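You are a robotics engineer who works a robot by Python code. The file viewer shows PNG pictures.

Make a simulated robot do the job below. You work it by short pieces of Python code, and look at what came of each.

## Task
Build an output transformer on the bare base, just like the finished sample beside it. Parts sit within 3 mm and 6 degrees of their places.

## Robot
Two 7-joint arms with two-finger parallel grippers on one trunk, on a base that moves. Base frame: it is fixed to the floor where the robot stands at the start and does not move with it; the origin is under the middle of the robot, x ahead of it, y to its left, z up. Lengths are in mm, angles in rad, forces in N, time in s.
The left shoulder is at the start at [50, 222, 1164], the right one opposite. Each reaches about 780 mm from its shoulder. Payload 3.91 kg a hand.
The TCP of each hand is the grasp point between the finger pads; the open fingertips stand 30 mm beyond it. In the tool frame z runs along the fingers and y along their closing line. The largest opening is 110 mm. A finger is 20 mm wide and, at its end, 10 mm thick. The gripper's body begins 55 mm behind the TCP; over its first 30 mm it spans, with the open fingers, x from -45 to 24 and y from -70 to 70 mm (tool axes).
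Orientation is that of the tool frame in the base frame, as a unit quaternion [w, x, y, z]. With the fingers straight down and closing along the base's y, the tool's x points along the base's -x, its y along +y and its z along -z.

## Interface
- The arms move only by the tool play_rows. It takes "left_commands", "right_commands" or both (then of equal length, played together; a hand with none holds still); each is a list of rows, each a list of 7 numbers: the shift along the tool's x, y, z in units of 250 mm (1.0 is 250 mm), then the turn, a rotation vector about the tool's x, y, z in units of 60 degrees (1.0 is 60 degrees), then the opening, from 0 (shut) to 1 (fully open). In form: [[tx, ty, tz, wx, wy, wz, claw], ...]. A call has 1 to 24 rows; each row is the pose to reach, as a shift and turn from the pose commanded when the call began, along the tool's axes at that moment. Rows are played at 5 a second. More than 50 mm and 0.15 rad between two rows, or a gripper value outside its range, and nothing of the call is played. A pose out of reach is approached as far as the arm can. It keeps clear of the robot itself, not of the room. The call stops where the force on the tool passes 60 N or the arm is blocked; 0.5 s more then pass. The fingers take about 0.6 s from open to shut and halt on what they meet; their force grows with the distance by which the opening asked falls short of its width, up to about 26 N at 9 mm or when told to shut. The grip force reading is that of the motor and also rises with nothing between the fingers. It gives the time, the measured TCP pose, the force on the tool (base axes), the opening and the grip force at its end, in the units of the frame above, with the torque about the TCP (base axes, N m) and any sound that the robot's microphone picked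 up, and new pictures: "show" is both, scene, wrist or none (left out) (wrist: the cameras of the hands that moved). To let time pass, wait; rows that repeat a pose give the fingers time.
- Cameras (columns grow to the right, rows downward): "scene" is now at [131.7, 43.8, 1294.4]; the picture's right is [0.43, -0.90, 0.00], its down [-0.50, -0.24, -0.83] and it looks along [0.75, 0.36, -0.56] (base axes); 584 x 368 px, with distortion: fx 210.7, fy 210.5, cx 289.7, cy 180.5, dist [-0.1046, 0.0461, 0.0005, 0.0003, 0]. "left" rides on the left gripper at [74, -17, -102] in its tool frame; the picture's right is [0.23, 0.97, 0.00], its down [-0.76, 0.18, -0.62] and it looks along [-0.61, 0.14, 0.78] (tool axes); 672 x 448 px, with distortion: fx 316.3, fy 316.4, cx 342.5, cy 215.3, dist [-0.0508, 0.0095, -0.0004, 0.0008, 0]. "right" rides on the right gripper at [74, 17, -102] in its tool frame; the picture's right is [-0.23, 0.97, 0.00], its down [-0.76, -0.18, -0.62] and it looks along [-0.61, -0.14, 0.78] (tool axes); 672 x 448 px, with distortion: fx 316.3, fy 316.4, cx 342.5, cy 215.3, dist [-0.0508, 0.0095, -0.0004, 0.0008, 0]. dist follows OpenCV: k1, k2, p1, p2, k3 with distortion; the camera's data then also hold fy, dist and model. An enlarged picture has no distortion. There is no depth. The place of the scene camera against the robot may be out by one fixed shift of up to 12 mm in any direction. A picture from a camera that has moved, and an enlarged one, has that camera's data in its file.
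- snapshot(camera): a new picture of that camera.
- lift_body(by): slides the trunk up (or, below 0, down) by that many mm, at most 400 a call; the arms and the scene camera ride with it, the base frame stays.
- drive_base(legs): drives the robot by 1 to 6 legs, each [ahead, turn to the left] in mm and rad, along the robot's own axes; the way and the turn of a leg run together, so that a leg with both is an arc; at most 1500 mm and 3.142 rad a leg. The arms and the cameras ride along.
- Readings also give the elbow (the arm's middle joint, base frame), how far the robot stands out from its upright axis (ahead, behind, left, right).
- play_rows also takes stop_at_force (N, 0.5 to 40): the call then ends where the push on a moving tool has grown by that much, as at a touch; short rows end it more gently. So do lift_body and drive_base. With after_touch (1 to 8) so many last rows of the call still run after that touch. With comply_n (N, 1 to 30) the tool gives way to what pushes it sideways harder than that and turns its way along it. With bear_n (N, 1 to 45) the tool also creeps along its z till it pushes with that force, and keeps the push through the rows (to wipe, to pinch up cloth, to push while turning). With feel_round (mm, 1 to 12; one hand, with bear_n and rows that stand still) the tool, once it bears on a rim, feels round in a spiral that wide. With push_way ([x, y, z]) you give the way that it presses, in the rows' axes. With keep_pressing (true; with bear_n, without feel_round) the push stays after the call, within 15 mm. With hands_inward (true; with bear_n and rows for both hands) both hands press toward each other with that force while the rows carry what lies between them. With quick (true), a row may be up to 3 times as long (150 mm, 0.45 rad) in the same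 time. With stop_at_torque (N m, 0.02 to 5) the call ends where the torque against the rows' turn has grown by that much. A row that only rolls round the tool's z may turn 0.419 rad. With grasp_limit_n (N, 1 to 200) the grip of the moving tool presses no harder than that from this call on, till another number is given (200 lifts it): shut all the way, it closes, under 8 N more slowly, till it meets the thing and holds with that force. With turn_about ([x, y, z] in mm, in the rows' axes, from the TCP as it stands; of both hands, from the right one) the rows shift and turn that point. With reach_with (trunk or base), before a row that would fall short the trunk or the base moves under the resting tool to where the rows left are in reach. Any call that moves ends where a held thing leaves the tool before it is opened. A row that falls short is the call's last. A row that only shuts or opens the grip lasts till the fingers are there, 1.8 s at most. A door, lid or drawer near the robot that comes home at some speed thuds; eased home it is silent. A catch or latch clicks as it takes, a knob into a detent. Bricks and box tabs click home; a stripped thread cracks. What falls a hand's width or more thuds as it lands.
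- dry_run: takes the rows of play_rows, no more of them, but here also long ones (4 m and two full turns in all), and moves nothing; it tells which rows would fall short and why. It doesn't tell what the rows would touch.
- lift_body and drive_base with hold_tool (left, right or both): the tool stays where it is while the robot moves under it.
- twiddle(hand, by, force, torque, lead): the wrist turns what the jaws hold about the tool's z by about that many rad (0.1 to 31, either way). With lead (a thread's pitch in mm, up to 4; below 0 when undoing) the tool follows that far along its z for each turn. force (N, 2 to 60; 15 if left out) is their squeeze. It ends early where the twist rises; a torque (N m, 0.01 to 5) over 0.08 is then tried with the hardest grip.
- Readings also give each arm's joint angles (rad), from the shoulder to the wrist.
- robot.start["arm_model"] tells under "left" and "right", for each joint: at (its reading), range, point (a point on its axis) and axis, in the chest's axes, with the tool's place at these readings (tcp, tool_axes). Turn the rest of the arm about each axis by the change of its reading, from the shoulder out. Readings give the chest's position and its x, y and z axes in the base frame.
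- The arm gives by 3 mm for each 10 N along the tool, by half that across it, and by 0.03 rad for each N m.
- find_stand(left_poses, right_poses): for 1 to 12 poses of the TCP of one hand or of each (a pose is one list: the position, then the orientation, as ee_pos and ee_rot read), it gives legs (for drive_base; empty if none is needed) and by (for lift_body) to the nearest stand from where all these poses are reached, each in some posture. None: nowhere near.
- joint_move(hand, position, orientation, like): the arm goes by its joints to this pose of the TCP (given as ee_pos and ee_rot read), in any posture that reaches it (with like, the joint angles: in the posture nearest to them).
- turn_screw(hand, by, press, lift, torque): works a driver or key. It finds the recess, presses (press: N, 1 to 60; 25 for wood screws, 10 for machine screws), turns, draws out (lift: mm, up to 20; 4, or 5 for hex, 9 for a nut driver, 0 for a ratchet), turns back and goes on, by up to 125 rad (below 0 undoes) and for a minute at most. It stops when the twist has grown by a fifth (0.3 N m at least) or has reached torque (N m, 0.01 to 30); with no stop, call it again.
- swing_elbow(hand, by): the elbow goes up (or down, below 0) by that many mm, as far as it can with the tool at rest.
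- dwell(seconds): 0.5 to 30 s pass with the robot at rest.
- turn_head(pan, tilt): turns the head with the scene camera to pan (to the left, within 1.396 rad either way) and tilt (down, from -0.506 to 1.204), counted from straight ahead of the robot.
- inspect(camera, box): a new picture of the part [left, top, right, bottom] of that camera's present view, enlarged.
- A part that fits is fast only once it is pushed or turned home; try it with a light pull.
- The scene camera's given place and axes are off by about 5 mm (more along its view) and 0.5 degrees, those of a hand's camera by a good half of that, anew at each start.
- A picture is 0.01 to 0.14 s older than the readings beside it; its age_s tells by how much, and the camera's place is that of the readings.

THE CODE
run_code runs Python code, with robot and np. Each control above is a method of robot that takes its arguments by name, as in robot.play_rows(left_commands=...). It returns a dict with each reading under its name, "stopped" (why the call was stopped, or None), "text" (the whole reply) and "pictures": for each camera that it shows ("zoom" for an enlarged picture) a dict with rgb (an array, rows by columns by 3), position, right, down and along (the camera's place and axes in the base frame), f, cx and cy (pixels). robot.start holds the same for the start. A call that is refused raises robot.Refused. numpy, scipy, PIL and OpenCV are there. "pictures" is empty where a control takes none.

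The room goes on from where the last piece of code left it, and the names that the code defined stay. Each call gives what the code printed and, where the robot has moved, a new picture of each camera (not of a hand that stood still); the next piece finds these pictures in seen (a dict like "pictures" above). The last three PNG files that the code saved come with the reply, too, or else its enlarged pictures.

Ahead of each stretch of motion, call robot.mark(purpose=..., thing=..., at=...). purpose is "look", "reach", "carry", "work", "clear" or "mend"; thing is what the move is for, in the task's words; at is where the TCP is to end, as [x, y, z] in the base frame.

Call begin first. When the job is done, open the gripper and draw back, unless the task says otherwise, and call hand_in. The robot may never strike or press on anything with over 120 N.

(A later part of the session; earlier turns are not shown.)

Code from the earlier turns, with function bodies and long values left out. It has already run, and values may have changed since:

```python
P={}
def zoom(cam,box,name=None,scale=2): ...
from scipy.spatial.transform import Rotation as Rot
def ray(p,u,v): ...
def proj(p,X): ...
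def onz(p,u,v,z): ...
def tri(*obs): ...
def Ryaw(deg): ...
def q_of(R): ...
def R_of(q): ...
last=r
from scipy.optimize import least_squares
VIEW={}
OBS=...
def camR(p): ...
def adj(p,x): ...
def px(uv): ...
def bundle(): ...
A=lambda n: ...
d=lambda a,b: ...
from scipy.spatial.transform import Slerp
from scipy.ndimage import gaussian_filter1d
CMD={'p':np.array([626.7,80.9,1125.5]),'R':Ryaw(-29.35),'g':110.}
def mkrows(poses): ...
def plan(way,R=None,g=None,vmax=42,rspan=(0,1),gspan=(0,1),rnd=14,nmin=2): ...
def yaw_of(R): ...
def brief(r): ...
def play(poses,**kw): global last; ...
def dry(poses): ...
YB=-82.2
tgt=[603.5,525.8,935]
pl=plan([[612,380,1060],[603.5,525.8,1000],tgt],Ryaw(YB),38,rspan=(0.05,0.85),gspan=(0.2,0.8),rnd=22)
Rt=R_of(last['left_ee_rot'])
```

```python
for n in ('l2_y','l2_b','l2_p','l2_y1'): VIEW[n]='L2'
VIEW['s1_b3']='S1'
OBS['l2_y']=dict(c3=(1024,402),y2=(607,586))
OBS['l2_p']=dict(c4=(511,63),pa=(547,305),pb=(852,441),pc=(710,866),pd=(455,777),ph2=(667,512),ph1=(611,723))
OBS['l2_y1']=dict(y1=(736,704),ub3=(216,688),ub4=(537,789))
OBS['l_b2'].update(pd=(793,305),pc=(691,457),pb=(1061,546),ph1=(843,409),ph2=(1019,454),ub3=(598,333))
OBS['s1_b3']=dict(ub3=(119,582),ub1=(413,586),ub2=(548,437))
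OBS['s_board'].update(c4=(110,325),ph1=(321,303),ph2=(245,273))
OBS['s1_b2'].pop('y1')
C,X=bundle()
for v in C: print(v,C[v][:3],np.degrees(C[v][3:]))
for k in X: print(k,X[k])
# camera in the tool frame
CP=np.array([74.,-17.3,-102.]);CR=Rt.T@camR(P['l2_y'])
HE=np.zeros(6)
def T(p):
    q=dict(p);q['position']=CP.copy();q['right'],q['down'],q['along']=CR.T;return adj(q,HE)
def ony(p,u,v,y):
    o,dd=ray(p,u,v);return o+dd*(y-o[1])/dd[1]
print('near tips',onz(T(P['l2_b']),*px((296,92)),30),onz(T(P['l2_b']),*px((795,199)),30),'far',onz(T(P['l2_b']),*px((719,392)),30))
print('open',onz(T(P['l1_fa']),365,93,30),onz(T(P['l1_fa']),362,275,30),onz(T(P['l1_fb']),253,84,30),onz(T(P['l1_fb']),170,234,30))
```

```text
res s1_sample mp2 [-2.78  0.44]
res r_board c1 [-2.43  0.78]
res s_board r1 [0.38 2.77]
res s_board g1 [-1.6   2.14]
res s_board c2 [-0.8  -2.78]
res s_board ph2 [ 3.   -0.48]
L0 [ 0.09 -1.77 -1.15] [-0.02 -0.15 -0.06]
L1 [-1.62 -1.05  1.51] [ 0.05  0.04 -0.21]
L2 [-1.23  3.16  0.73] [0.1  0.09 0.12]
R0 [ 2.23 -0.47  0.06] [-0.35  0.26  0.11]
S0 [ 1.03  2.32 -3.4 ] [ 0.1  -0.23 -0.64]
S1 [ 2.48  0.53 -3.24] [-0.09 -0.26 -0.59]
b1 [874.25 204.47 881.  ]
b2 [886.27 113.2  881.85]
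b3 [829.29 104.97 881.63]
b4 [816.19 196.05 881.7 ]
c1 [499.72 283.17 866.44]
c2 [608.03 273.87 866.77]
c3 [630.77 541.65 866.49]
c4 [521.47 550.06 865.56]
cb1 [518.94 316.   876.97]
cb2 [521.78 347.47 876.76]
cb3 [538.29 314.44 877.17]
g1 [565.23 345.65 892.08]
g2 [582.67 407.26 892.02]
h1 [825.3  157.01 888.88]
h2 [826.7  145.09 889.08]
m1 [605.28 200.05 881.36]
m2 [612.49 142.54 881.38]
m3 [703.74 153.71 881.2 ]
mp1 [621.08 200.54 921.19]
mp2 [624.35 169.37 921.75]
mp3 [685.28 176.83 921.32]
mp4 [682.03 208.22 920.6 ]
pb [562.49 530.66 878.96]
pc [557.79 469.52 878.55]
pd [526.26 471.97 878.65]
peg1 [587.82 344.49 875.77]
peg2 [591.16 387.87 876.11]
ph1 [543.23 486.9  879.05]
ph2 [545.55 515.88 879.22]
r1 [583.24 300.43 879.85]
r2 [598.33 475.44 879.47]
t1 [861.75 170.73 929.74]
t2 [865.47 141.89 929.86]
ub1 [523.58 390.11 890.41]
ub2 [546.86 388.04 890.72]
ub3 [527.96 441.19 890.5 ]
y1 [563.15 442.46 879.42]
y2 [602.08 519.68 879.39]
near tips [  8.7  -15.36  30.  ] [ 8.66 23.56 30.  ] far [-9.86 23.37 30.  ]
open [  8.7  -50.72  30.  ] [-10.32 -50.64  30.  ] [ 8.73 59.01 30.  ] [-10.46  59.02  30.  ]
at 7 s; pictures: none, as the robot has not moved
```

```python
TIPS=[('l2_b',px((296,92)),1,-38.1/2),('l2_b',px((795,199)),1,38.1/2),('l2_b',px((719,392)),-1,38.1/2),('l1_fa',(365,93),1,-55),('l1_fa',(362,275),-1,-55),('l1_fb',(253,84),1,55),('l1_fb',(170,234),-1,55)]
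def toolpose(p):
    R=camR(p)@CR.T;return p['position']-R@CP,R
def setcam(p,pos,R):
    q=dict(p);q['position']=pos;q['right'],q['down'],q['along']=R.T;return q
def hecam(he): return CP+he[:3],Rot.from_rotvec(he[3:]).as_matrix()@CR
def T(p,he=None): return setcam(p,*hecam(HE if he is None else he))
def first(v): return P[[n for n in VIEW if VIEW[n]==v][0]]
def vtool(v,c):
    t,R=toolpose(first(v));return t+c[:3],Rot.from_rotvec(c[3:]).as_matrix()@R
def vcam(v,c,he,se):
    if v[0]=='L':
        t,R=vtool(v,c);cp,cr=hecam(he);return t+R@cp,R@cr
    p=first(v);R=camR(p);pos=p['position']
    if v[0]=='S': pos=pos+R@se[:3];R=R@Rot.from_rotvec(se[3:]).as_matrix()
    return pos+c[:3],Rot.from_rotvec(c[3:]).as_matrix()@R
LEVEL=[['b1','b2','b3','b4','m1','m2','m3'],['c1','c2','c3','c4'],['y1','y2','r1','r2'],['t1','t2'],['h1','h2']]
def bundle():
    global HE,SE
    views=sorted({VIEW[n] for n in OBS});pts=sorted({k for n in OBS for k in OBS[n] if len({VIEW[m] for m in OBS if k in OBS[m]})>1})
    X0=np.array([X[k] if k in X else tri(*[(P[n],*px(OBS[n][k])) for n in OBS if k in OBS[n]])[0] for k in pts]);nv=len(views)
    def un(x): return {v:x[14+6*i:20+6*i] for i,v in enumerate(views)},dict(zip(pts,x[14+6*nv:].reshape(-1,3)))
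    def res(x,rep=False):
        C,X=un(x);he,se,w,dl=x[:6],x[6:12],x[12],x[13]
        r=list(he[:3]/3)+list(he[3:]/.005)+list(se[:3]/7)+list(se[3:]/.009)+[w/1,dl/.5]
        for v in views:
            s=(3,.006) if v[0]=='R' else (1.0,.002)
            r+=list(C[v][:3]/s[0])+list(C[v][3:]/s[1])
        for n,uv,sx,y in TIPS: r+=list((onz(T(P[n],he),*uv,30)[:2]-[sx*(9.5+w),y+np.sign(y)*dl])/0.3)
        for g in LEVEL:
            z=np.array([X[k][2] for k in g]);r+=list((z-z.mean())/0.3)
        cams={v:vcam(v,C[v],he,se) for v in views}
        for n in OBS:
            q=setcam(P[n],*cams[VIEW[n]]);ks=[k for k in OBS[n] if k in X]
            if not ks: continue
            XX=np.array([X[k] for k in ks]);sg=np.maximum(.6,0.15*q['f']/np.linalg.norm(XX-q['position'],axis=1))
            e=(proj(q,XX)-px([OBS[n][k] for k in ks]))/sg[:,None];r+=list(e.ravel())
            if rep:
                for k,ee in zip(ks,e):
                    if np.linalg.norm(ee)>3: print('res',n,k,ee)
        return np.array(r)
    s=least_squares(res,np.r_[np.zeros(14+6*nv),X0.ravel()],loss='soft_l1',f_scale=2,x_scale='jac',max_nfev=60)
    res(s.x,True);HE,SE=s.x[:6],s.x[6:12];print('HE',HE[:3],np.degrees(HE[3:]),'SE',SE[:3],np.degrees(SE[3:]),s.x[12:14]);return un(s.x)
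C,X=bundle()
A=lambda n: setcam(P[n],*vcam(VIEW[n],C[VIEW[n]],HE,SE))
for v in C: print(v,C[v][:3],np.degrees(C[v][3:]))
print({k:X[k].round(1).tolist() for k in X})
t,R=vtool('L2',C['L2']);print('tool',t,yaw_of(R),np.degrees(R[:2,2]),'ring in tool',R.T@(X['y2']-t),'world diff',X['y2']-t)
a=A('l2_y');z=X['y2'][2]
f=lambda uv,zz=z: onz(a,*px(uv),zz)
print('outer r',np.linalg.norm(f((768,578))-X['y2']),'chamfer d',np.linalg.norm(f((528,586))-f((686,586))),'hole d',np.linalg.norm(f((544,579),z-1.3)-f((672,579),z-1.3)), d('t1','t2'))
```

```text
HE [ 1.48 -4.17 -1.3 ] [0.05 0.01 0.03] SE [0.9  2.12 2.4 ] [0.22 0.4  0.32] [0.05 0.41]
L0 [ 0.24  0.39 -1.08] [ 0.02 -0.06  0.  ]
L1 [-0.49  0.36  0.29] [ 0.08  0.04 -0.09]
L2 [ 0.19 -0.14  0.7 ] [-0.02  0.05  0.09]
R0 [ 1.11 -2.32  0.61] [-0.33  0.31  0.18]
S0 [-0.73 -0.01  0.24] [ 0.05  0.01 -0.02]
S1 [ 0.65 -0.35 -0.31] [-0.05 -0.   -0.  ]
{'b1': [870.2, 202.9, 882.5], 'b2': [883.2, 112.1, 882.6], 'b3': [826.2, 103.8, 882.6], 'b4': [813.2, 194.7, 882.7], 'c1': [497.4, 281.2, 867.8], 'c2': [605.5, 272.0, 867.9], 'c3': [627.7, 539.0, 868.0], 'c4': [518.7, 547.5, 867.6], 'cb1': [516.6, 314.0, 878.2], 'cb2': [519.4, 345.4, 878.0], 'cb3': [535.9, 312.4, 878.4], 'g1': [562.7, 343.6, 893.3], 'g2': [580.1, 405.1, 893.2], 'h1': [822.0, 155.7, 890.0], 'h2': [823.6, 143.8, 890.1], 'm1': [602.7, 198.3, 882.7], 'm2': [609.9, 140.9, 882.7], 'm3': [700.8, 152.2, 882.6], 'mp1': [618.4, 198.7, 922.5], 'mp2': [621.7, 167.6, 923.0], 'mp3': [682.4, 175.2, 922.5], 'mp4': [679.1, 206.4, 921.9], 'pb': [559.5, 528.0, 880.6], 'pc': [554.7, 467.0, 880.3], 'pd': [523.3, 469.5, 880.4], 'peg1': [585.3, 342.5, 877.0], 'peg2': [588.5, 385.8, 877.4], 'ph1': [540.2, 484.3, 880.8], 'ph2': [542.6, 513.3, 880.9], 'r1': [580.7, 298.5, 881.1], 'r2': [595.5, 473.0,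 880.9], 't1': [858.4, 169.4, 930.7], 't2': [862.3, 140.7, 930.7], 'ub1': [520.8, 387.9, 892.0], 'ub2': [543.9, 385.8, 892.3], 'ub3': [524.9, 438.7, 892.3], 'y1': [560.0, 440.0, 881.2], 'y2': [599.0, 517.0, 881.0]}
tool [604.96 524.02 935.51] -82.29143293644698 [-0.04 -0.18] ring in tool [-5.97 -6.76 54.57] world diff [ -5.93  -7.   -54.54]
outer r 13.110565174919365 chamfer d 12.88422397878455 hole d 10.500119719814068 28.942147629631354
at 7 s; pictures: none, as the robot has not moved
```

```python
CMD['p']=t.copy()
r=play(plan([[599.2,517.3,917],[599,517,901]],g=34,vmax=14,rnd=5))
p=zoom('left',[280,110,430,235],'l3_y')
```

```text
t 8.5 stop None pos [598.4, 518.4, 900.5] cmd [599. 517. 901.] yaw -82.13 tilt [ 0.01 -0.16] F [-0.1, -0.2, -0.9] T [0.01, 0.01, 0.01] gap 34.6 grip 0.0
  > left joints allow a turn about the tool's z of: [1.396, -5.061]
at 9 s; pictures: scene, left, l3_y.png
```

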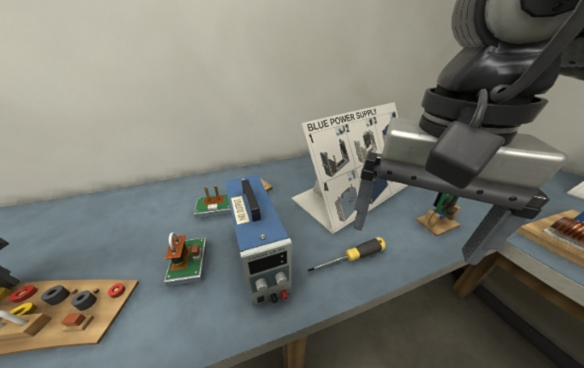

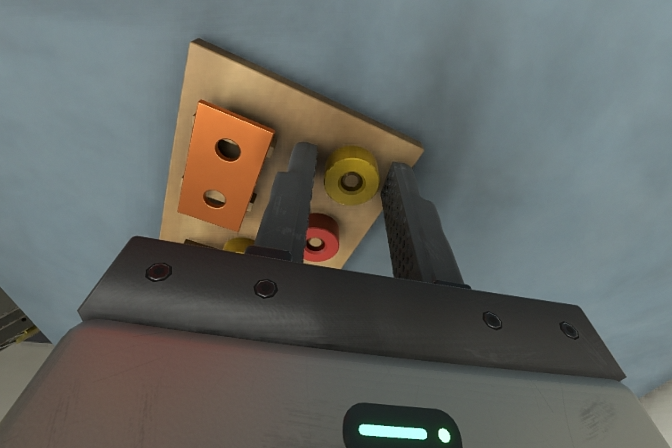

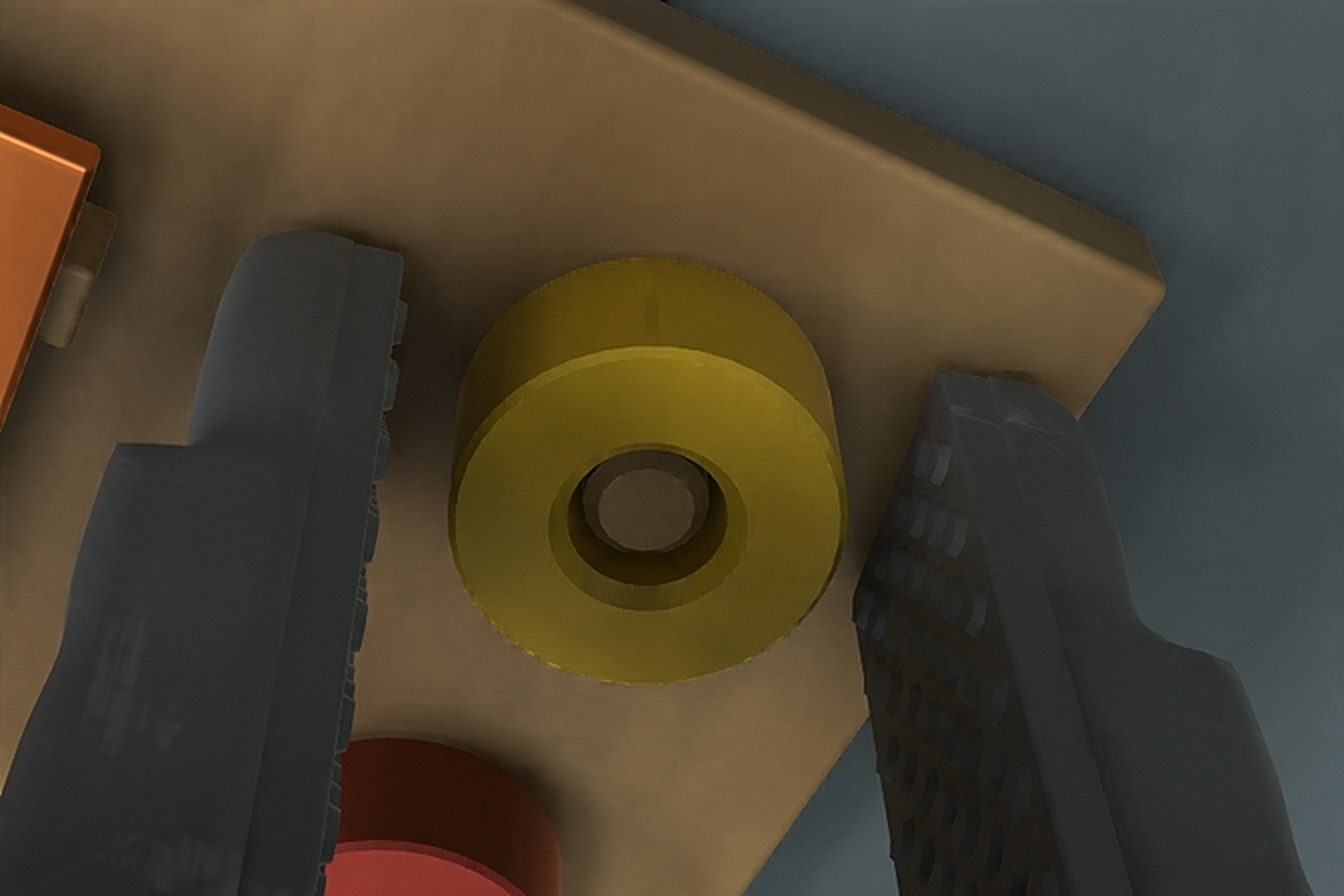

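```python
from scipy.ndimage import map_coordinates,gaussian_filter
def edgepts(cam,c,rad,win=0.8,arc=(0,360),n=72,sig=1.0):
    im=gaussian_filter(cam['rgb'].astype(float),(sig,sig,0));out=[]
    rr=np.linspace(rad-win,rad+win,41)
    for a in np.radians(np.linspace(*arc,n,endpoint=False)):
        Q=np.array(c)+np.outer(rr,[np.cos(a),np.sin(a),0]);uv=proj(cam,Q)
        v=np.array([map_coordinates(im[...,k],[uv[:,1],uv[:,0]],order=1) for k in range(3)]).T
        g=np.linalg.norm(np.gradient(gaussian_filter1d(v,1.5,axis=0),axis=0),axis=1);i=g.argmax()
        if 0<i<40: out.append(Q[i])
    return np.array(out)
def fitcirc(cam,c,rad,win=0.8,arc=(0,360),it=3,fixr=False):
    c=np.array(c,float)
    for k in range(it):
        Q=edgepts(cam,c,rad,win if k==0 else min(win,0.5),arc)
        s=least_squares(lambda x: np.r_[np.linalg.norm(Q[:,:2]-x[:2],axis=1)-(rad if fixr else x[2]),1e-3*(x[2]-rad)],[c[0],c[1],rad],loss='cauchy',f_scale=0.08)
        c[:2]=s.x[:2];rad=s.x[2]
    return c,round(rad,3),round(float(np.median(abs(s.fun))),3),len(Q)
cam=T(P['l3_y']);c0=onz(cam,*px((648,527)),20);print(c0)
print(fitcirc(cam,c0,6.45,0.5),fitcirc(cam,c0+[0,0,1.2],5.25,0.5),fitcirc(cam,c0+[0,0,.5],13,0.5,(100,260)))
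a=A('l2_y');print(fitcirc(a,X['y2'],6.45,0.5),fitcirc(a,X['y2']-[0,0,1.2],5.25,0.5))
VIEW['l3_y']='L3';OBS['l3_y']=dict(y2=(648,527),c3=(1165,292))
p=zoom('left',[160,30,300,240],'l3_p')
```

```text
[-0.83  0.53 20.  ]
(array([-0.99,  0.52, 20.  ]), np.float64(6.45), 0.025, 72) (array([-0.96,  0.51, 21.2 ]), np.float64(5.229), 0.021, 72) (array([-0.88,  0.47, 20.5 ]), np.float64(12.998), 0.057, 72)
(array([599.08, 516.88, 880.96]), np.float64(6.477), 0.027, 72) (array([599.07, 516.92, 879.76]), np.float64(5.256), 0.021, 72)
at 9 s; pictures: l3_p.png
```

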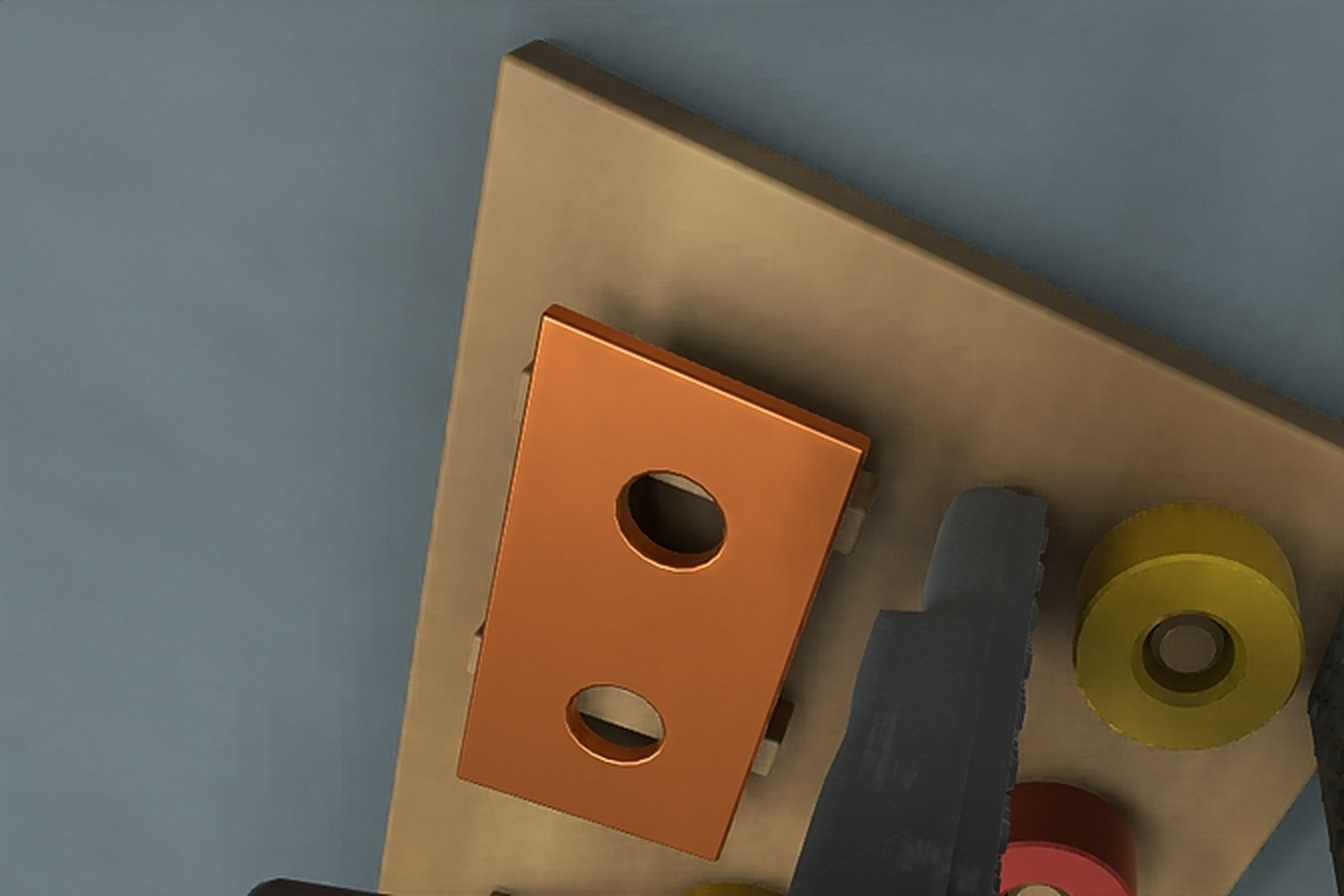

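```python
VIEW['l3_p']='L3';OBS['l3_p']=dict(c4=(503,57),pa=(544,316),pb=(863,452),pc=(717,860),pd=(458,775),ph2=(671,522),ph1=(615,726))
def grip(g,**kw): return play([(CMD['p'],CMD['R'],g)],**kw)
r=grip(0,grasp_limit_n=20)
assert 21<r['left_finger_gap']<28
robot.mark(purpose='carry',thing='first yellow ring onto the right tube',at=[862.3,141.5,915])
r=play(plan([[599,517,945],[680,410,1000],[830,185,1015],[862.2,141.6,1006]],rnd=12))
p=zoom('left',[280,60,430,235],'l4_y')
p=zoom('left',[215,10,420,215],'l4_b')
p=zoom('scene',[185,150,240,220],'s4_b')
```

```text
t 9.4 stop None pos [598.5, 518.3, 900.3] cmd [599. 517. 901.] yaw -82.13 tilt [ 0.01 -0.16] F [-0.1, 0.4, -0.6] T [-0.02, -0.02, 0.01] gap 24.9 grip 18.2
  > left joints allow a turn about the tool's z of: [1.396, -5.061]
t 12.8 stop None pos [861.4, 143.6, 1005.8] cmd [ 862.2  141.6 1006. ] yaw -82.13 tilt [ 0.01 -0.16] F [0.0, 0.2, 0.0] T [-0.01, 0.01, 0.01] gap 24.9 grip 17.8
  > left joints allow a turn about the tool's z of: [2.094, -3.84]
at 13 s; pictures: scene, left, l4_y.png, l4_b.png, s4_b.png
```

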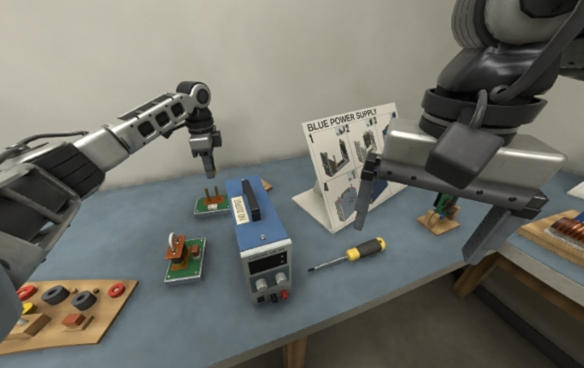

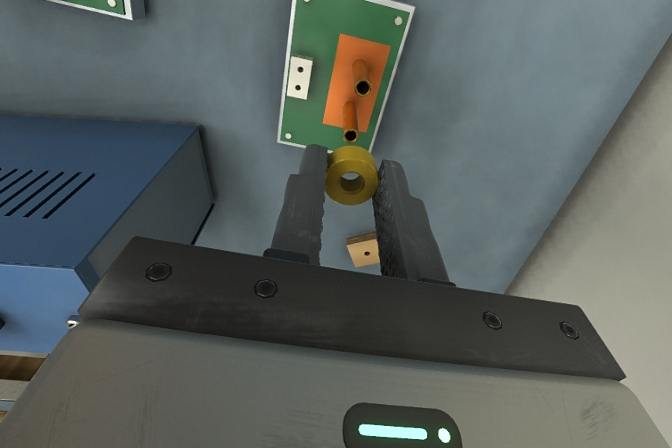

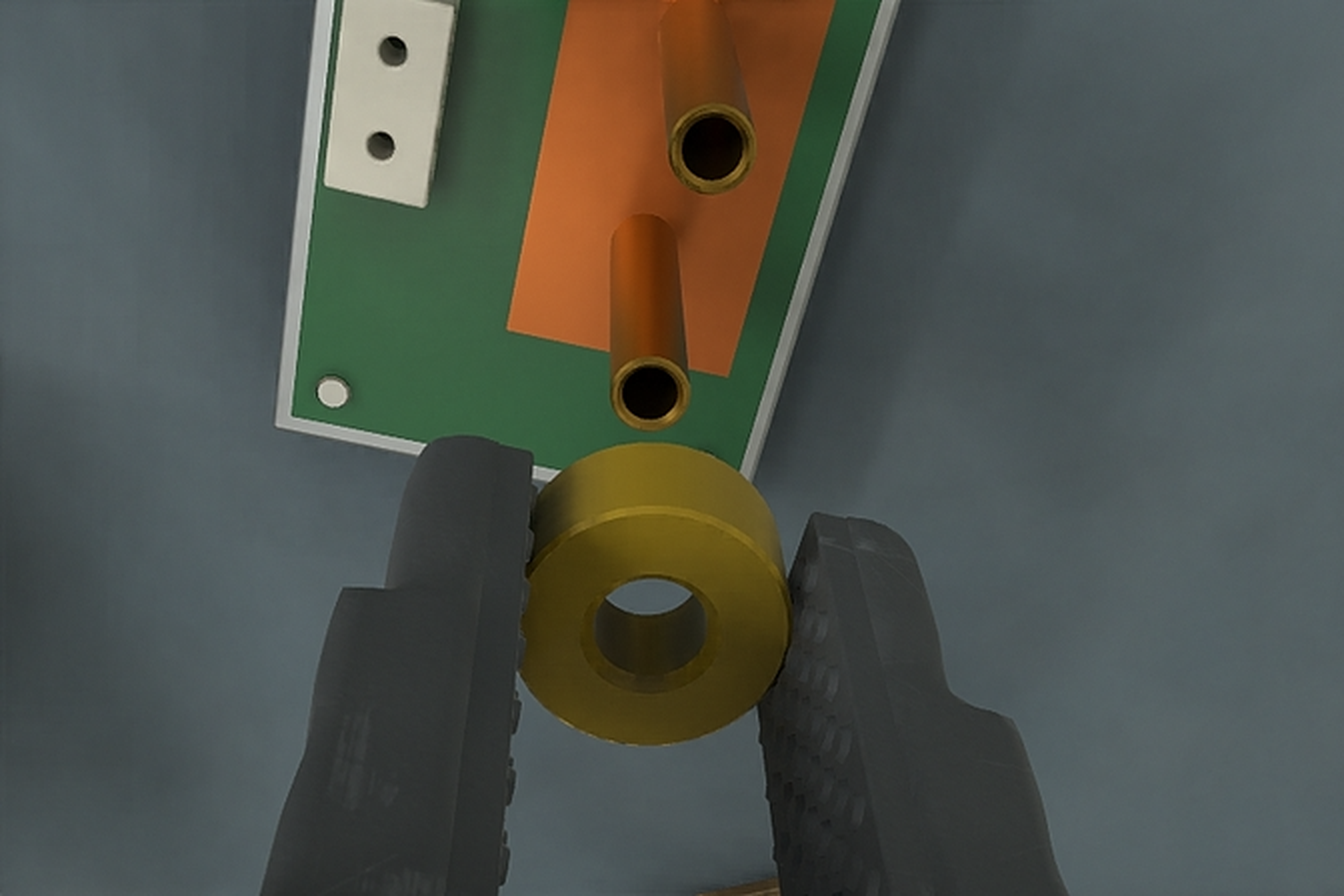

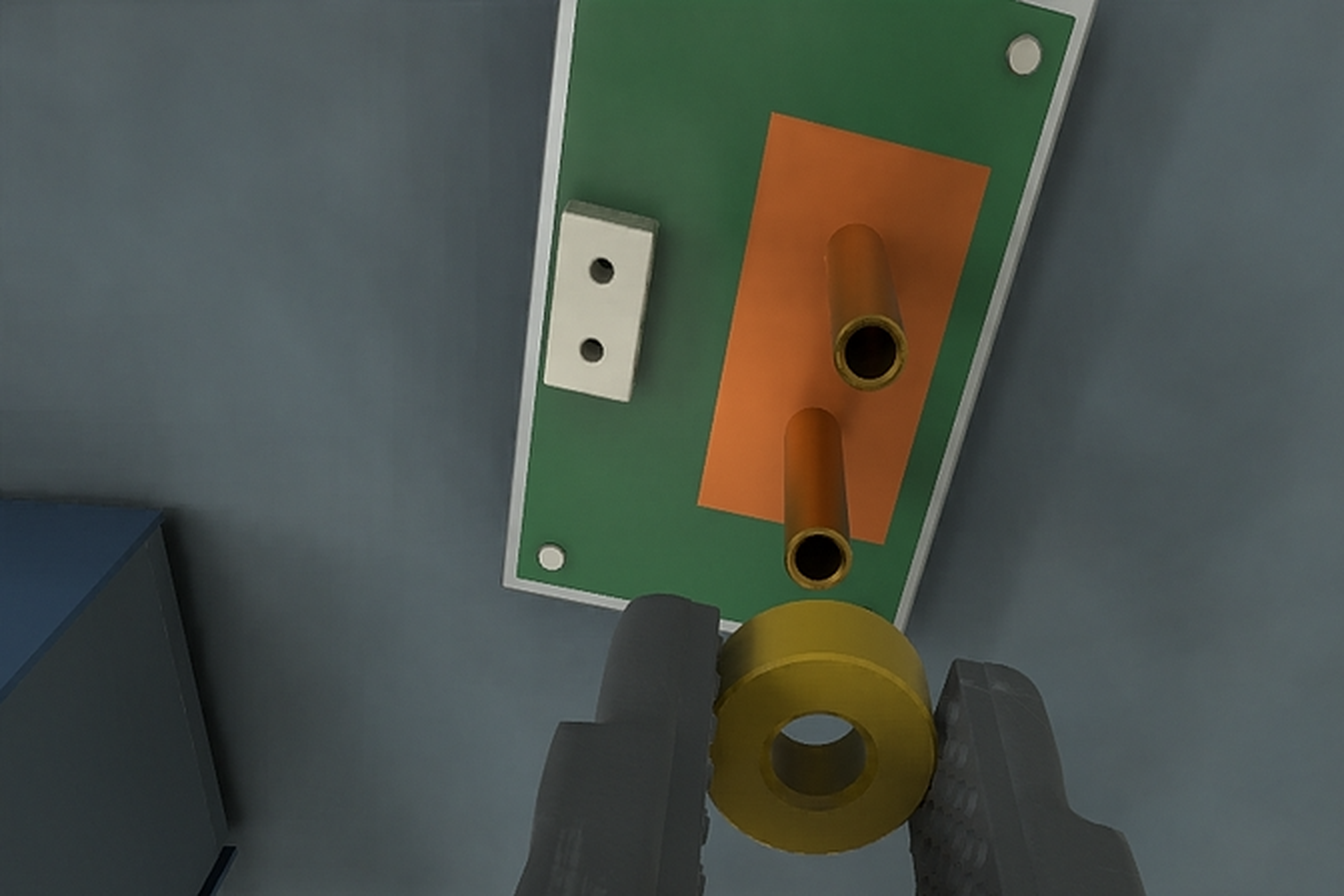

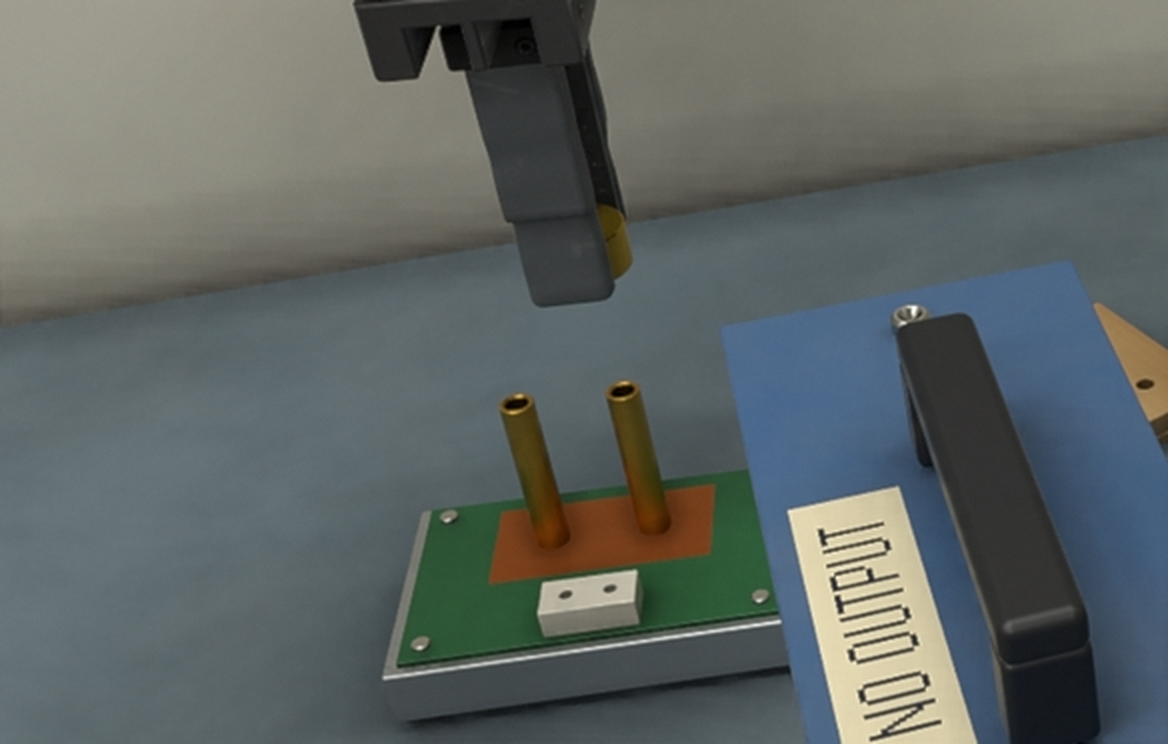

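```python
VIEW['l4_y']=VIEW['l4_b']='L4'
OBS['l4_y']=dict(t1=(712,149),t2=(651,394),h1=(393,51),h2=(381,146),b3=(333,393))
OBS['l4_b']=dict(b1=(1023,56),k1=(990,169),k2=(884,544),k3=(697,504),k4=(772,112))
OBS['l1_base'].update(k3=(503,488),k2=(572,663));OBS['s1_base'].update(k1=(443,334),k4=(420,461),k3=(808,407));OBS['s_base'].update(k1=(431,309),k2=(768,353),k3=(757,445),k4=(412,395))
C,X=bundle()
for v in C: print(v,C[v][:3],np.degrees(C[v][3:]))
print({k:X[k].round(1).tolist() for k in X if k[0] in 'bthky'},d('t1','t2'),d('ph1','ph2'),d('h1','h2'))
t,R=vtool('L4',C['L4']);print('tool',t,yaw_of(R),np.degrees(R[:2,2]),'t2 in tool',R.T@(X['t2']-t))
t3,R3=vtool('L3',C['L3']);print('L3',t3,R3.T@(X['y2']-t3))
cam=T(P['l4_y']);zr=(R3.T@(X['y2']-t3))[2];c0=onz(cam,*px((650,634)),zr)
rc=fitcirc(cam,c0,6.45,0.5);print(rc,fitcirc(cam,c0+[0,0,1.2],5.25,0.5))
a=A('l4_y')
for k in ('t1','t2'): print(k,fitcirc(a,X[k],4.6,0.5,(190,350)),fitcirc(a,X[k]-[0,0,.5],3.3,0.5))
print('ring bottom world',t+R@(rc[0]+[0,0,13]))
full=setcam(seen['left'],a['position'],camR(a));print('psu corner',onz(full,200,124,860),onz(full,76,267,1020))
```

```text
HE [ 1.69 -4.13 -1.29] [ 0.07 -0.06  0.03] SE [1.33 1.78 1.91] [0.24 0.41 0.29] [0.06 0.44]
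L0 [ 0.18  0.27 -1.15] [ 0.01 -0.05  0.  ]
L1 [-0.3   0.12  0.71] [ 0.06 -0.   -0.08]
L2 [ 0.54 -0.26  0.65] [0.   0.05 0.06]
L3 [ 0.25  0.11 -0.19] [-0.03  0.01  0.07]
L4 [-0.7   0.48 -0.17] [ 0.03  0.01 -0.05]
R0 [ 0.95 -2.79  1.09] [-0.35  0.28  0.18]
S0 [-0.89 -0.01  0.12] [ 0.04  0.03 -0.02]
S1 [ 0.78 -0.43 -0.17] [-0.05 -0.01 -0.01]
{'b1': [871.5, 202.7, 882.4], 'b2': [884.6, 111.8, 882.5], 'b3': [827.4, 103.4, 882.5], 'b4': [814.3, 194.5, 882.6], 'h1': [822.9, 155.3, 890.1], 'h2': [824.6, 143.5, 890.1], 'k1': [873.8, 187.8, 881.2], 'k2': [882.7, 126.5, 881.4], 'k3': [849.0, 121.6, 881.3], 'k4': [840.2, 182.9, 881.1], 't1': [859.3, 169.1, 930.8], 't2': [863.6, 140.4, 930.6], 'y1': [560.3, 439.8, 881.2], 'y2': [599.4, 516.9, 880.9]} 29.010893282405476 29.09877095350736 11.99382140773337
tool [ 861.56  143.16 1006.74] -82.37154139166091 [ 0.01 -0.13] t2 in tool [-2.79  1.7  76.12]
L3 [598.7  518.03 901.39] [-1.11  0.56 20.45]
(array([-1.61,  0.27, 20.45]), np.float64(6.249), 0.105, 72) (array([-1.3 ,  0.19, 21.65]), np.float64(5.27), 0.026, 72)
t1 (array([859.27, 169.13, 930.78]), np.float64(4.795), 0.027, 72) (array([859.36, 169.09, 930.28]), np.float64(3.319), 0.023, 72)
t2 (array([863.44, 140.44, 930.63]), np.float64(4.726), 0.065, 72) (array([863.45, 140.39, 930.13]), np.float64(3.416), 0.052, 72)
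ring bottom world [862.04 141.53 973.3 ]
psu corner [755.13  76.65 860.  ] [ 756.56   79.06 1020.  ]
at 13 s; pictures: none, as the robot has not moved
```

```python
YB=-81.7
X['t1'][:2]=[859.3,169.1];X['t2'][:2]=[863.45,140.4];X['t1'][2]=X['t2'][2]=930.7
FEAT={}
for k,rad,dz in (('t1',3.35,-.5),('t2',3.35,-.5),('h1',1.75,0),('h2',1.75,0),('b3',2.2,0)):
    f=fitcirc(A('l4_y'),X[k]+[0,0,dz],rad,0.5);FEAT[k]=f[:2];print(k,f)
f=fitcirc(A('l4_b'),X['b1'],2.2,0.5);FEAT['b1']=f[:2];print(f)
def camat(p,t,R):
    cp,cr=hecam(HE);return setcam(p,t+R@cp,R@cr)
def findcirc(cam,c,rad,span=3.0):
    # coarse search by mean radial edge strength, then fine fit
    im=gaussian_filter(cam['rgb'].astype(float),(1,1,0));an=np.linspace(0,2*np.pi,32,endpoint=False);U=np.c_[np.cos(an),np.sin(an),0*an]
    g=np.arange(-span,span+.01,.2);O=np.array([[x,y,0] for x in g for y in g])
    def samp(rr):
        uv=proj(cam,(c+O[:,None]+rr*U[None]).reshape(-1,3));return np.array([map_coordinates(im[...,k],[uv[:,1],uv[:,0]],order=1) for k in range(3)]).T.reshape(len(O),32,3)
    s=np.sqrt(np.linalg.norm(samp(rad+.3)-samp(rad-.3),axis=2)).mean(1)
    return fitcirc(cam,c+O[s.argmax()],rad,0.45)
def zoomat(Xw,half=32,name=None,tool=False):
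    full=FULL
    cam=T(full) if tool else camat(full,np.array(last['left_ee_pos']),R_of(last['left_ee_rot']))
    u,v=proj(cam,Xw);box=[max(0,u-half*1.5),max(0,v-half),min(672,u+half*1.5),min(448,v+half)]
    return zoom('left',[int(b) for b in box],name)
FULL=seen['left']
def locate(keys):
    t0,R0_=np.array(last['left_ee_pos']),R_of(last['left_ee_rot']);ob=[]
    for k in keys:
        c,rad=FEAT[k];p=zoomat(c);cam=camat(p,t0,R0_);f=findcirc(cam,c,rad)
        print(' ',k,f[0]-c,f[1:],end=';');ob.append((p,c,proj(cam,f[0])))
    def res(x):
        t,R=t0+x[:3],Rot.from_rotvec(x[3:]).as_matrix()@R0_
        return np.r_[x[:3]/1.5,x[3:]/.002,np.concatenate([(onz(camat(p,t,R),*uv,c[2])-c)[:2]/.08 for p,c,uv in ob])]
    s=least_squares(res,np.zeros(6),loss='soft_l1',x_scale=[1,1,1,.01,.01,.01]);x=s.x
    t,R=t0+x[:3],Rot.from_rotvec(x[3:]).as_matrix()@R0_
    print('\n located',t,'yaw %.2f'%yaw_of(R),'tilt',np.degrees(R[:2,2]),'res mm',s.fun[6:]*.08,'minus cmd',t-CMD['p']);return t,R
held=np.array([-1.3,0.2,33.45])
dlt=X['t2']+[0,0,3]-(t+R@held);print(dlt)
r=play(plan([CMD['p']+dlt],vmax=16))
t,R=locate(['t1','h1','h2','b1']);print('miss',t+R@held-X['t2'])
```

```text
t1 (array([859.37, 169.07, 930.2 ]), np.float64(3.322), 0.024, 72)
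t2 (array([863.44, 140.42, 930.2 ]), np.float64(3.415), 0.053, 72)
h1 (array([822.83, 155.28, 890.14]), np.float64(1.812), 0.026, 72)
h2 (array([824.54, 143.38, 890.13]), np.float64(1.82), 0.027, 72)
b3 (array([827.35, 103.27, 882.55]), np.float64(2.21), 0.027, 72)
(array([871.59, 202.87, 882.41]), np.float64(2.322), 0.068, 72)
[  1.52  -1.42 -39.6 ]
t 14.1 stop None pos [863.2, 141.3, 965.6] cmd [863.72 140.18 966.4 ] yaw -82.13 tilt [ 0.01 -0.16] F [-0.2, -1.1, -0.6] T [0.01, 0.01, 0.03] gap 24.9 grip 18.3
  > left joints allow a turn about the tool's z of: [2.094, -3.84]
  t1 [0.66 0.7  0.  ] (np.float64(3.339), 0.002, 72);  h1 [0.91 0.6  0.  ] (np.float64(1.797), 0.027, 72);  h2 [0.96 0.71 0.  ] (np.float64(1.802), 0.025, 72);  b1 [0.59 0.41 0.  ] (np.float64(2.17), 0.022, 72);
 located [862.29 140.92 966.61] yaw -82.19 tilt [ 0.02 -0.13] res mm [ 0.    0.02 -0.02 -0.03  0.03  0.01 -0.01  0.  ] minus cmd [-1.42  0.75  0.21]
miss [-0.77 -0.82  2.47]
at 14 s; pictures: scene, left, 054_zoom.png, 055_zoom.png, 056_zoom.png
```

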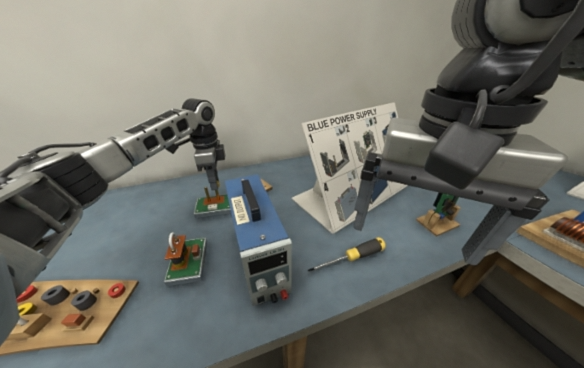

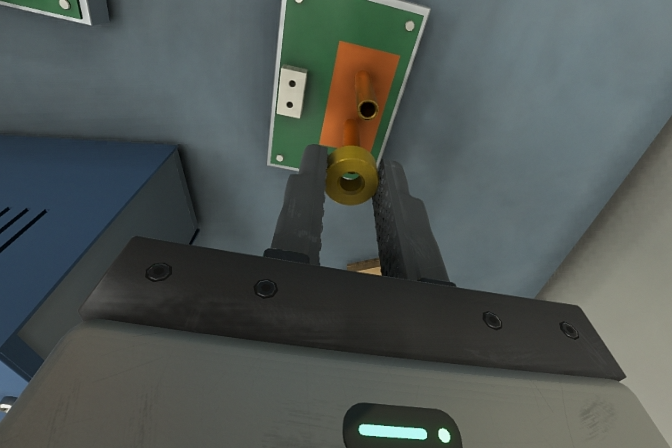

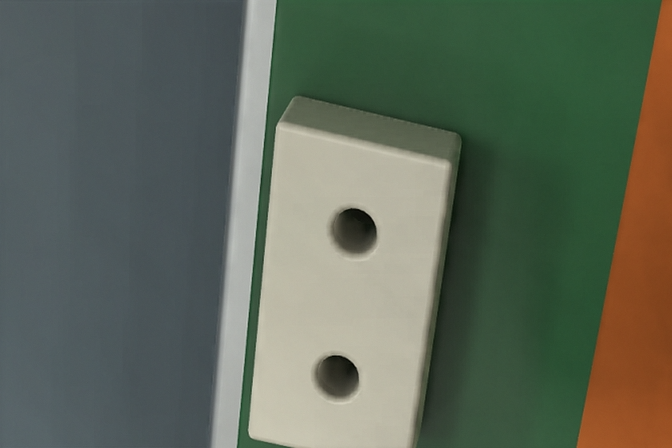

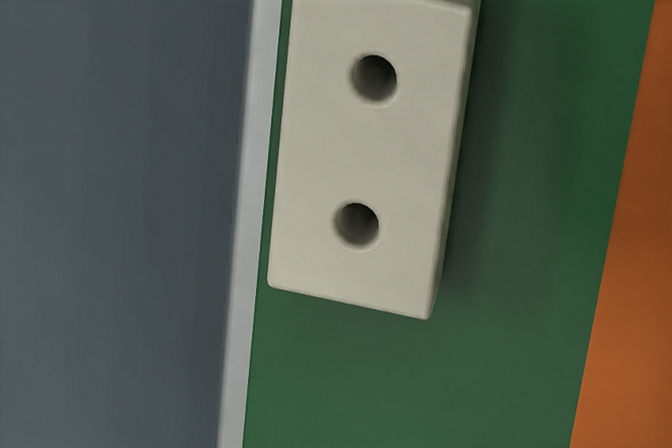

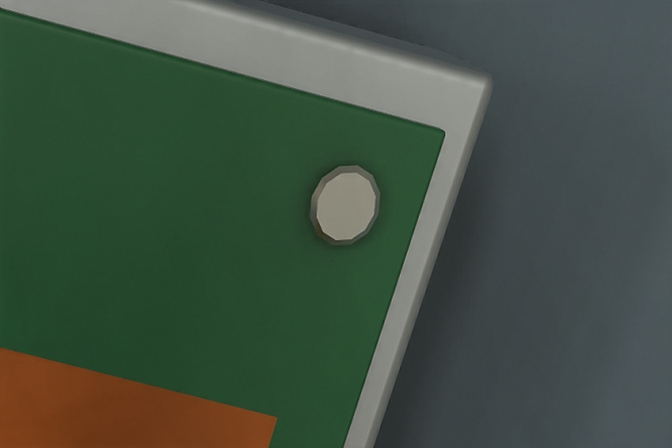

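```python
p0=CMD['p']+[0.77,0.82,0]
poses=[(p0-[0,0,z],CMD['R'],0) for z in (0.8,2.5,5,9,14,19,24,29,34,39,44,48,50.5,51.5)]
r=play(poses,stop_at_force=6)
t,R=locate(['t1','h1','h2','b1']);print('ring bottom',t+R@held,X['t2'])
p=zoom('left',[250,70,450,250],'l5',1)
```

```text
t 17.3 stop None pos [864.0, 142.2, 914.6] cmd [864.49 141.   914.9 ] yaw -82.13 tilt [ 0.01 -0.16] F [-0.3, -0.4, -1.1] T [0.03, 0.0, 0.04] gap 24.9 grip 17.9
  > left joints allow a turn about the tool's z of: [2.094, -3.84]
  t1 [0.4  0.23 0.  ] (np.float64(3.332), 0.005, 72);  h1 [0.7  0.25 0.  ] (np.float64(1.809), 0.046, 72);  h2 [0.71 0.26 0.  ] (np.float64(1.851), 0.044, 72);  b1 [0.11 0.08 0.  ] (np.float64(2.398), 0.049, 72);
 located [863.33 142.27 915.4 ] yaw -82.29 tilt [ 0.06 -0.23] res mm [ 0.03 -0.07  0.03  0.05  0.02 -0.02 -0.15  0.03] minus cmd [-1.16  1.27  0.49]
ring bottom [863.73 140.87 881.95] [863.45 140.4  930.7 ]
at 17 s; pictures: scene, left, l5.png
```

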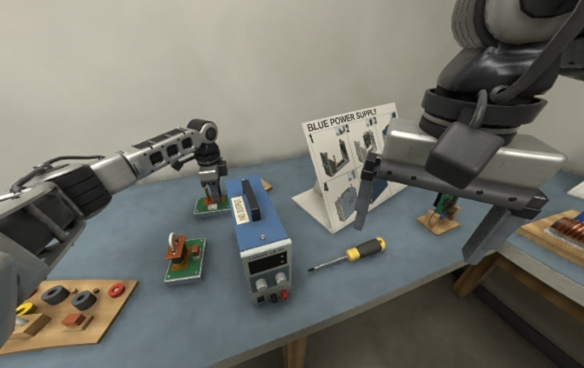

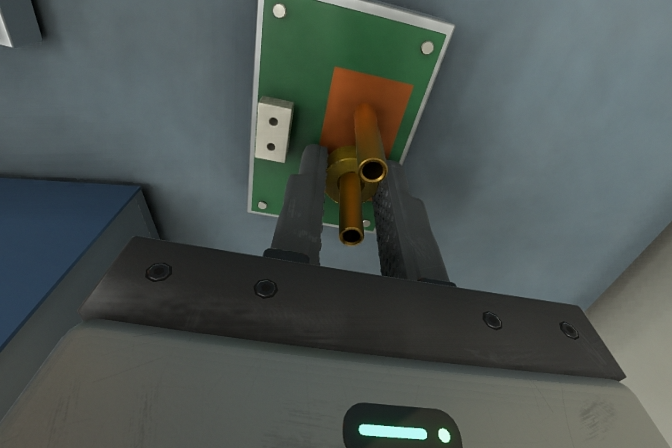

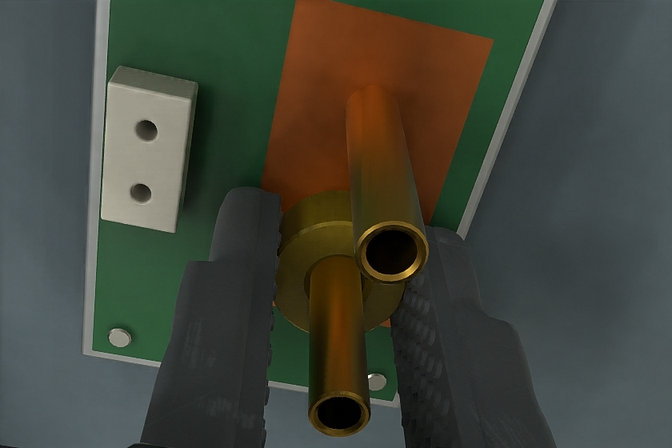

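```python
p=zoomat(X['t2']);print('t2',findcirc(camat(p,t,R),FEAT['t2'][0],3.33))
p=zoomat(X['b4']);f=findcirc(camat(p,t,R),X['b4'],2.2);print('b4',f);FEAT['b4']=f[:2]
def onplane(p,uv,P0,n):
    o,dd=ray(p,*uv);return o+dd*((np.array(P0)-o)@n)/(dd@n)
a=A('l_b2');u1=onz(a,*px((297,326)),892.2);u2=onz(a,*px((489,374)),892.2);print('U holes',u1,u2)
nU=np.cross(u2-u1,[0,0,1]);nU/=np.linalg.norm(nU);print('U top',onplane(a,px((450,623)),u1,nU),X['g2'],X['g1'])
robot.mark(purpose='clear',thing='first yellow ring',at=[864,141,980])
r=grip(34)
pc=CMD['p'].copy()
r=play(plan([pc+[0,0,68]],vmax=30))
robot.mark(purpose='reach',thing='first grey ring',at=[580.4,405,908])
g2=X['g2']
r=play(plan([[790,240,1010],[630,380,1005],[g2[0]+1,g2[1]-1,975],[g2[0]+.5,g2[1]-1,940]],g=35,rnd=14))
p=zoom('left',[200,40,440,250],'l6')
```

```text
t2 (array([863.62, 140.16, 930.2 ]), np.float64(3.388), 0.021, 72)
b4 (array([814.16, 194.29, 882.57]), np.float64(2.177), 0.022, 72)
U holes [533.51 397.8  892.2 ] [535.98 426.56 892.2 ]
U top [534.83 413.14 942.44] [580.44 404.99 893.21] [563.12 343.43 893.26]
t 17.8 stop None pos [864.0, 142.3, 914.5] cmd [864.49 141.   914.9 ] yaw -82.13 tilt [ 0.01 -0.16] F [0.4, -0.2, 1.0] T [0.03, 0.01, -0.04] gap 34.1 grip 0.1
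  > left joints allow a turn about the tool's z of: [2.094, -3.84]
t 19.2 stop None pos [861.5, 141.9, 983.5] cmd [864.49 141.   982.9 ] yaw -82.13 tilt [ 0.01 -0.16] F [0.0, 0.4, -0.7] T [0.01, 0.01, 0.0] gap 34.1 grip 0.0
  > left joints allow a turn about the tool's z of: [2.094, -3.84]
t 22.3 stop None pos [578.2, 406.1, 939.2] cmd [580.94 403.99 940.  ] yaw -82.46 tilt [ 0.01 -0.16] F [0.3, 1.1, 0.0] T [-0.03, -0.02, -0.01] gap 34.1 grip 0.1
  > left joints allow a turn about the tool's z of: [1.745, -4.189]
at 22 s; pictures: scene, left, l6.png
```

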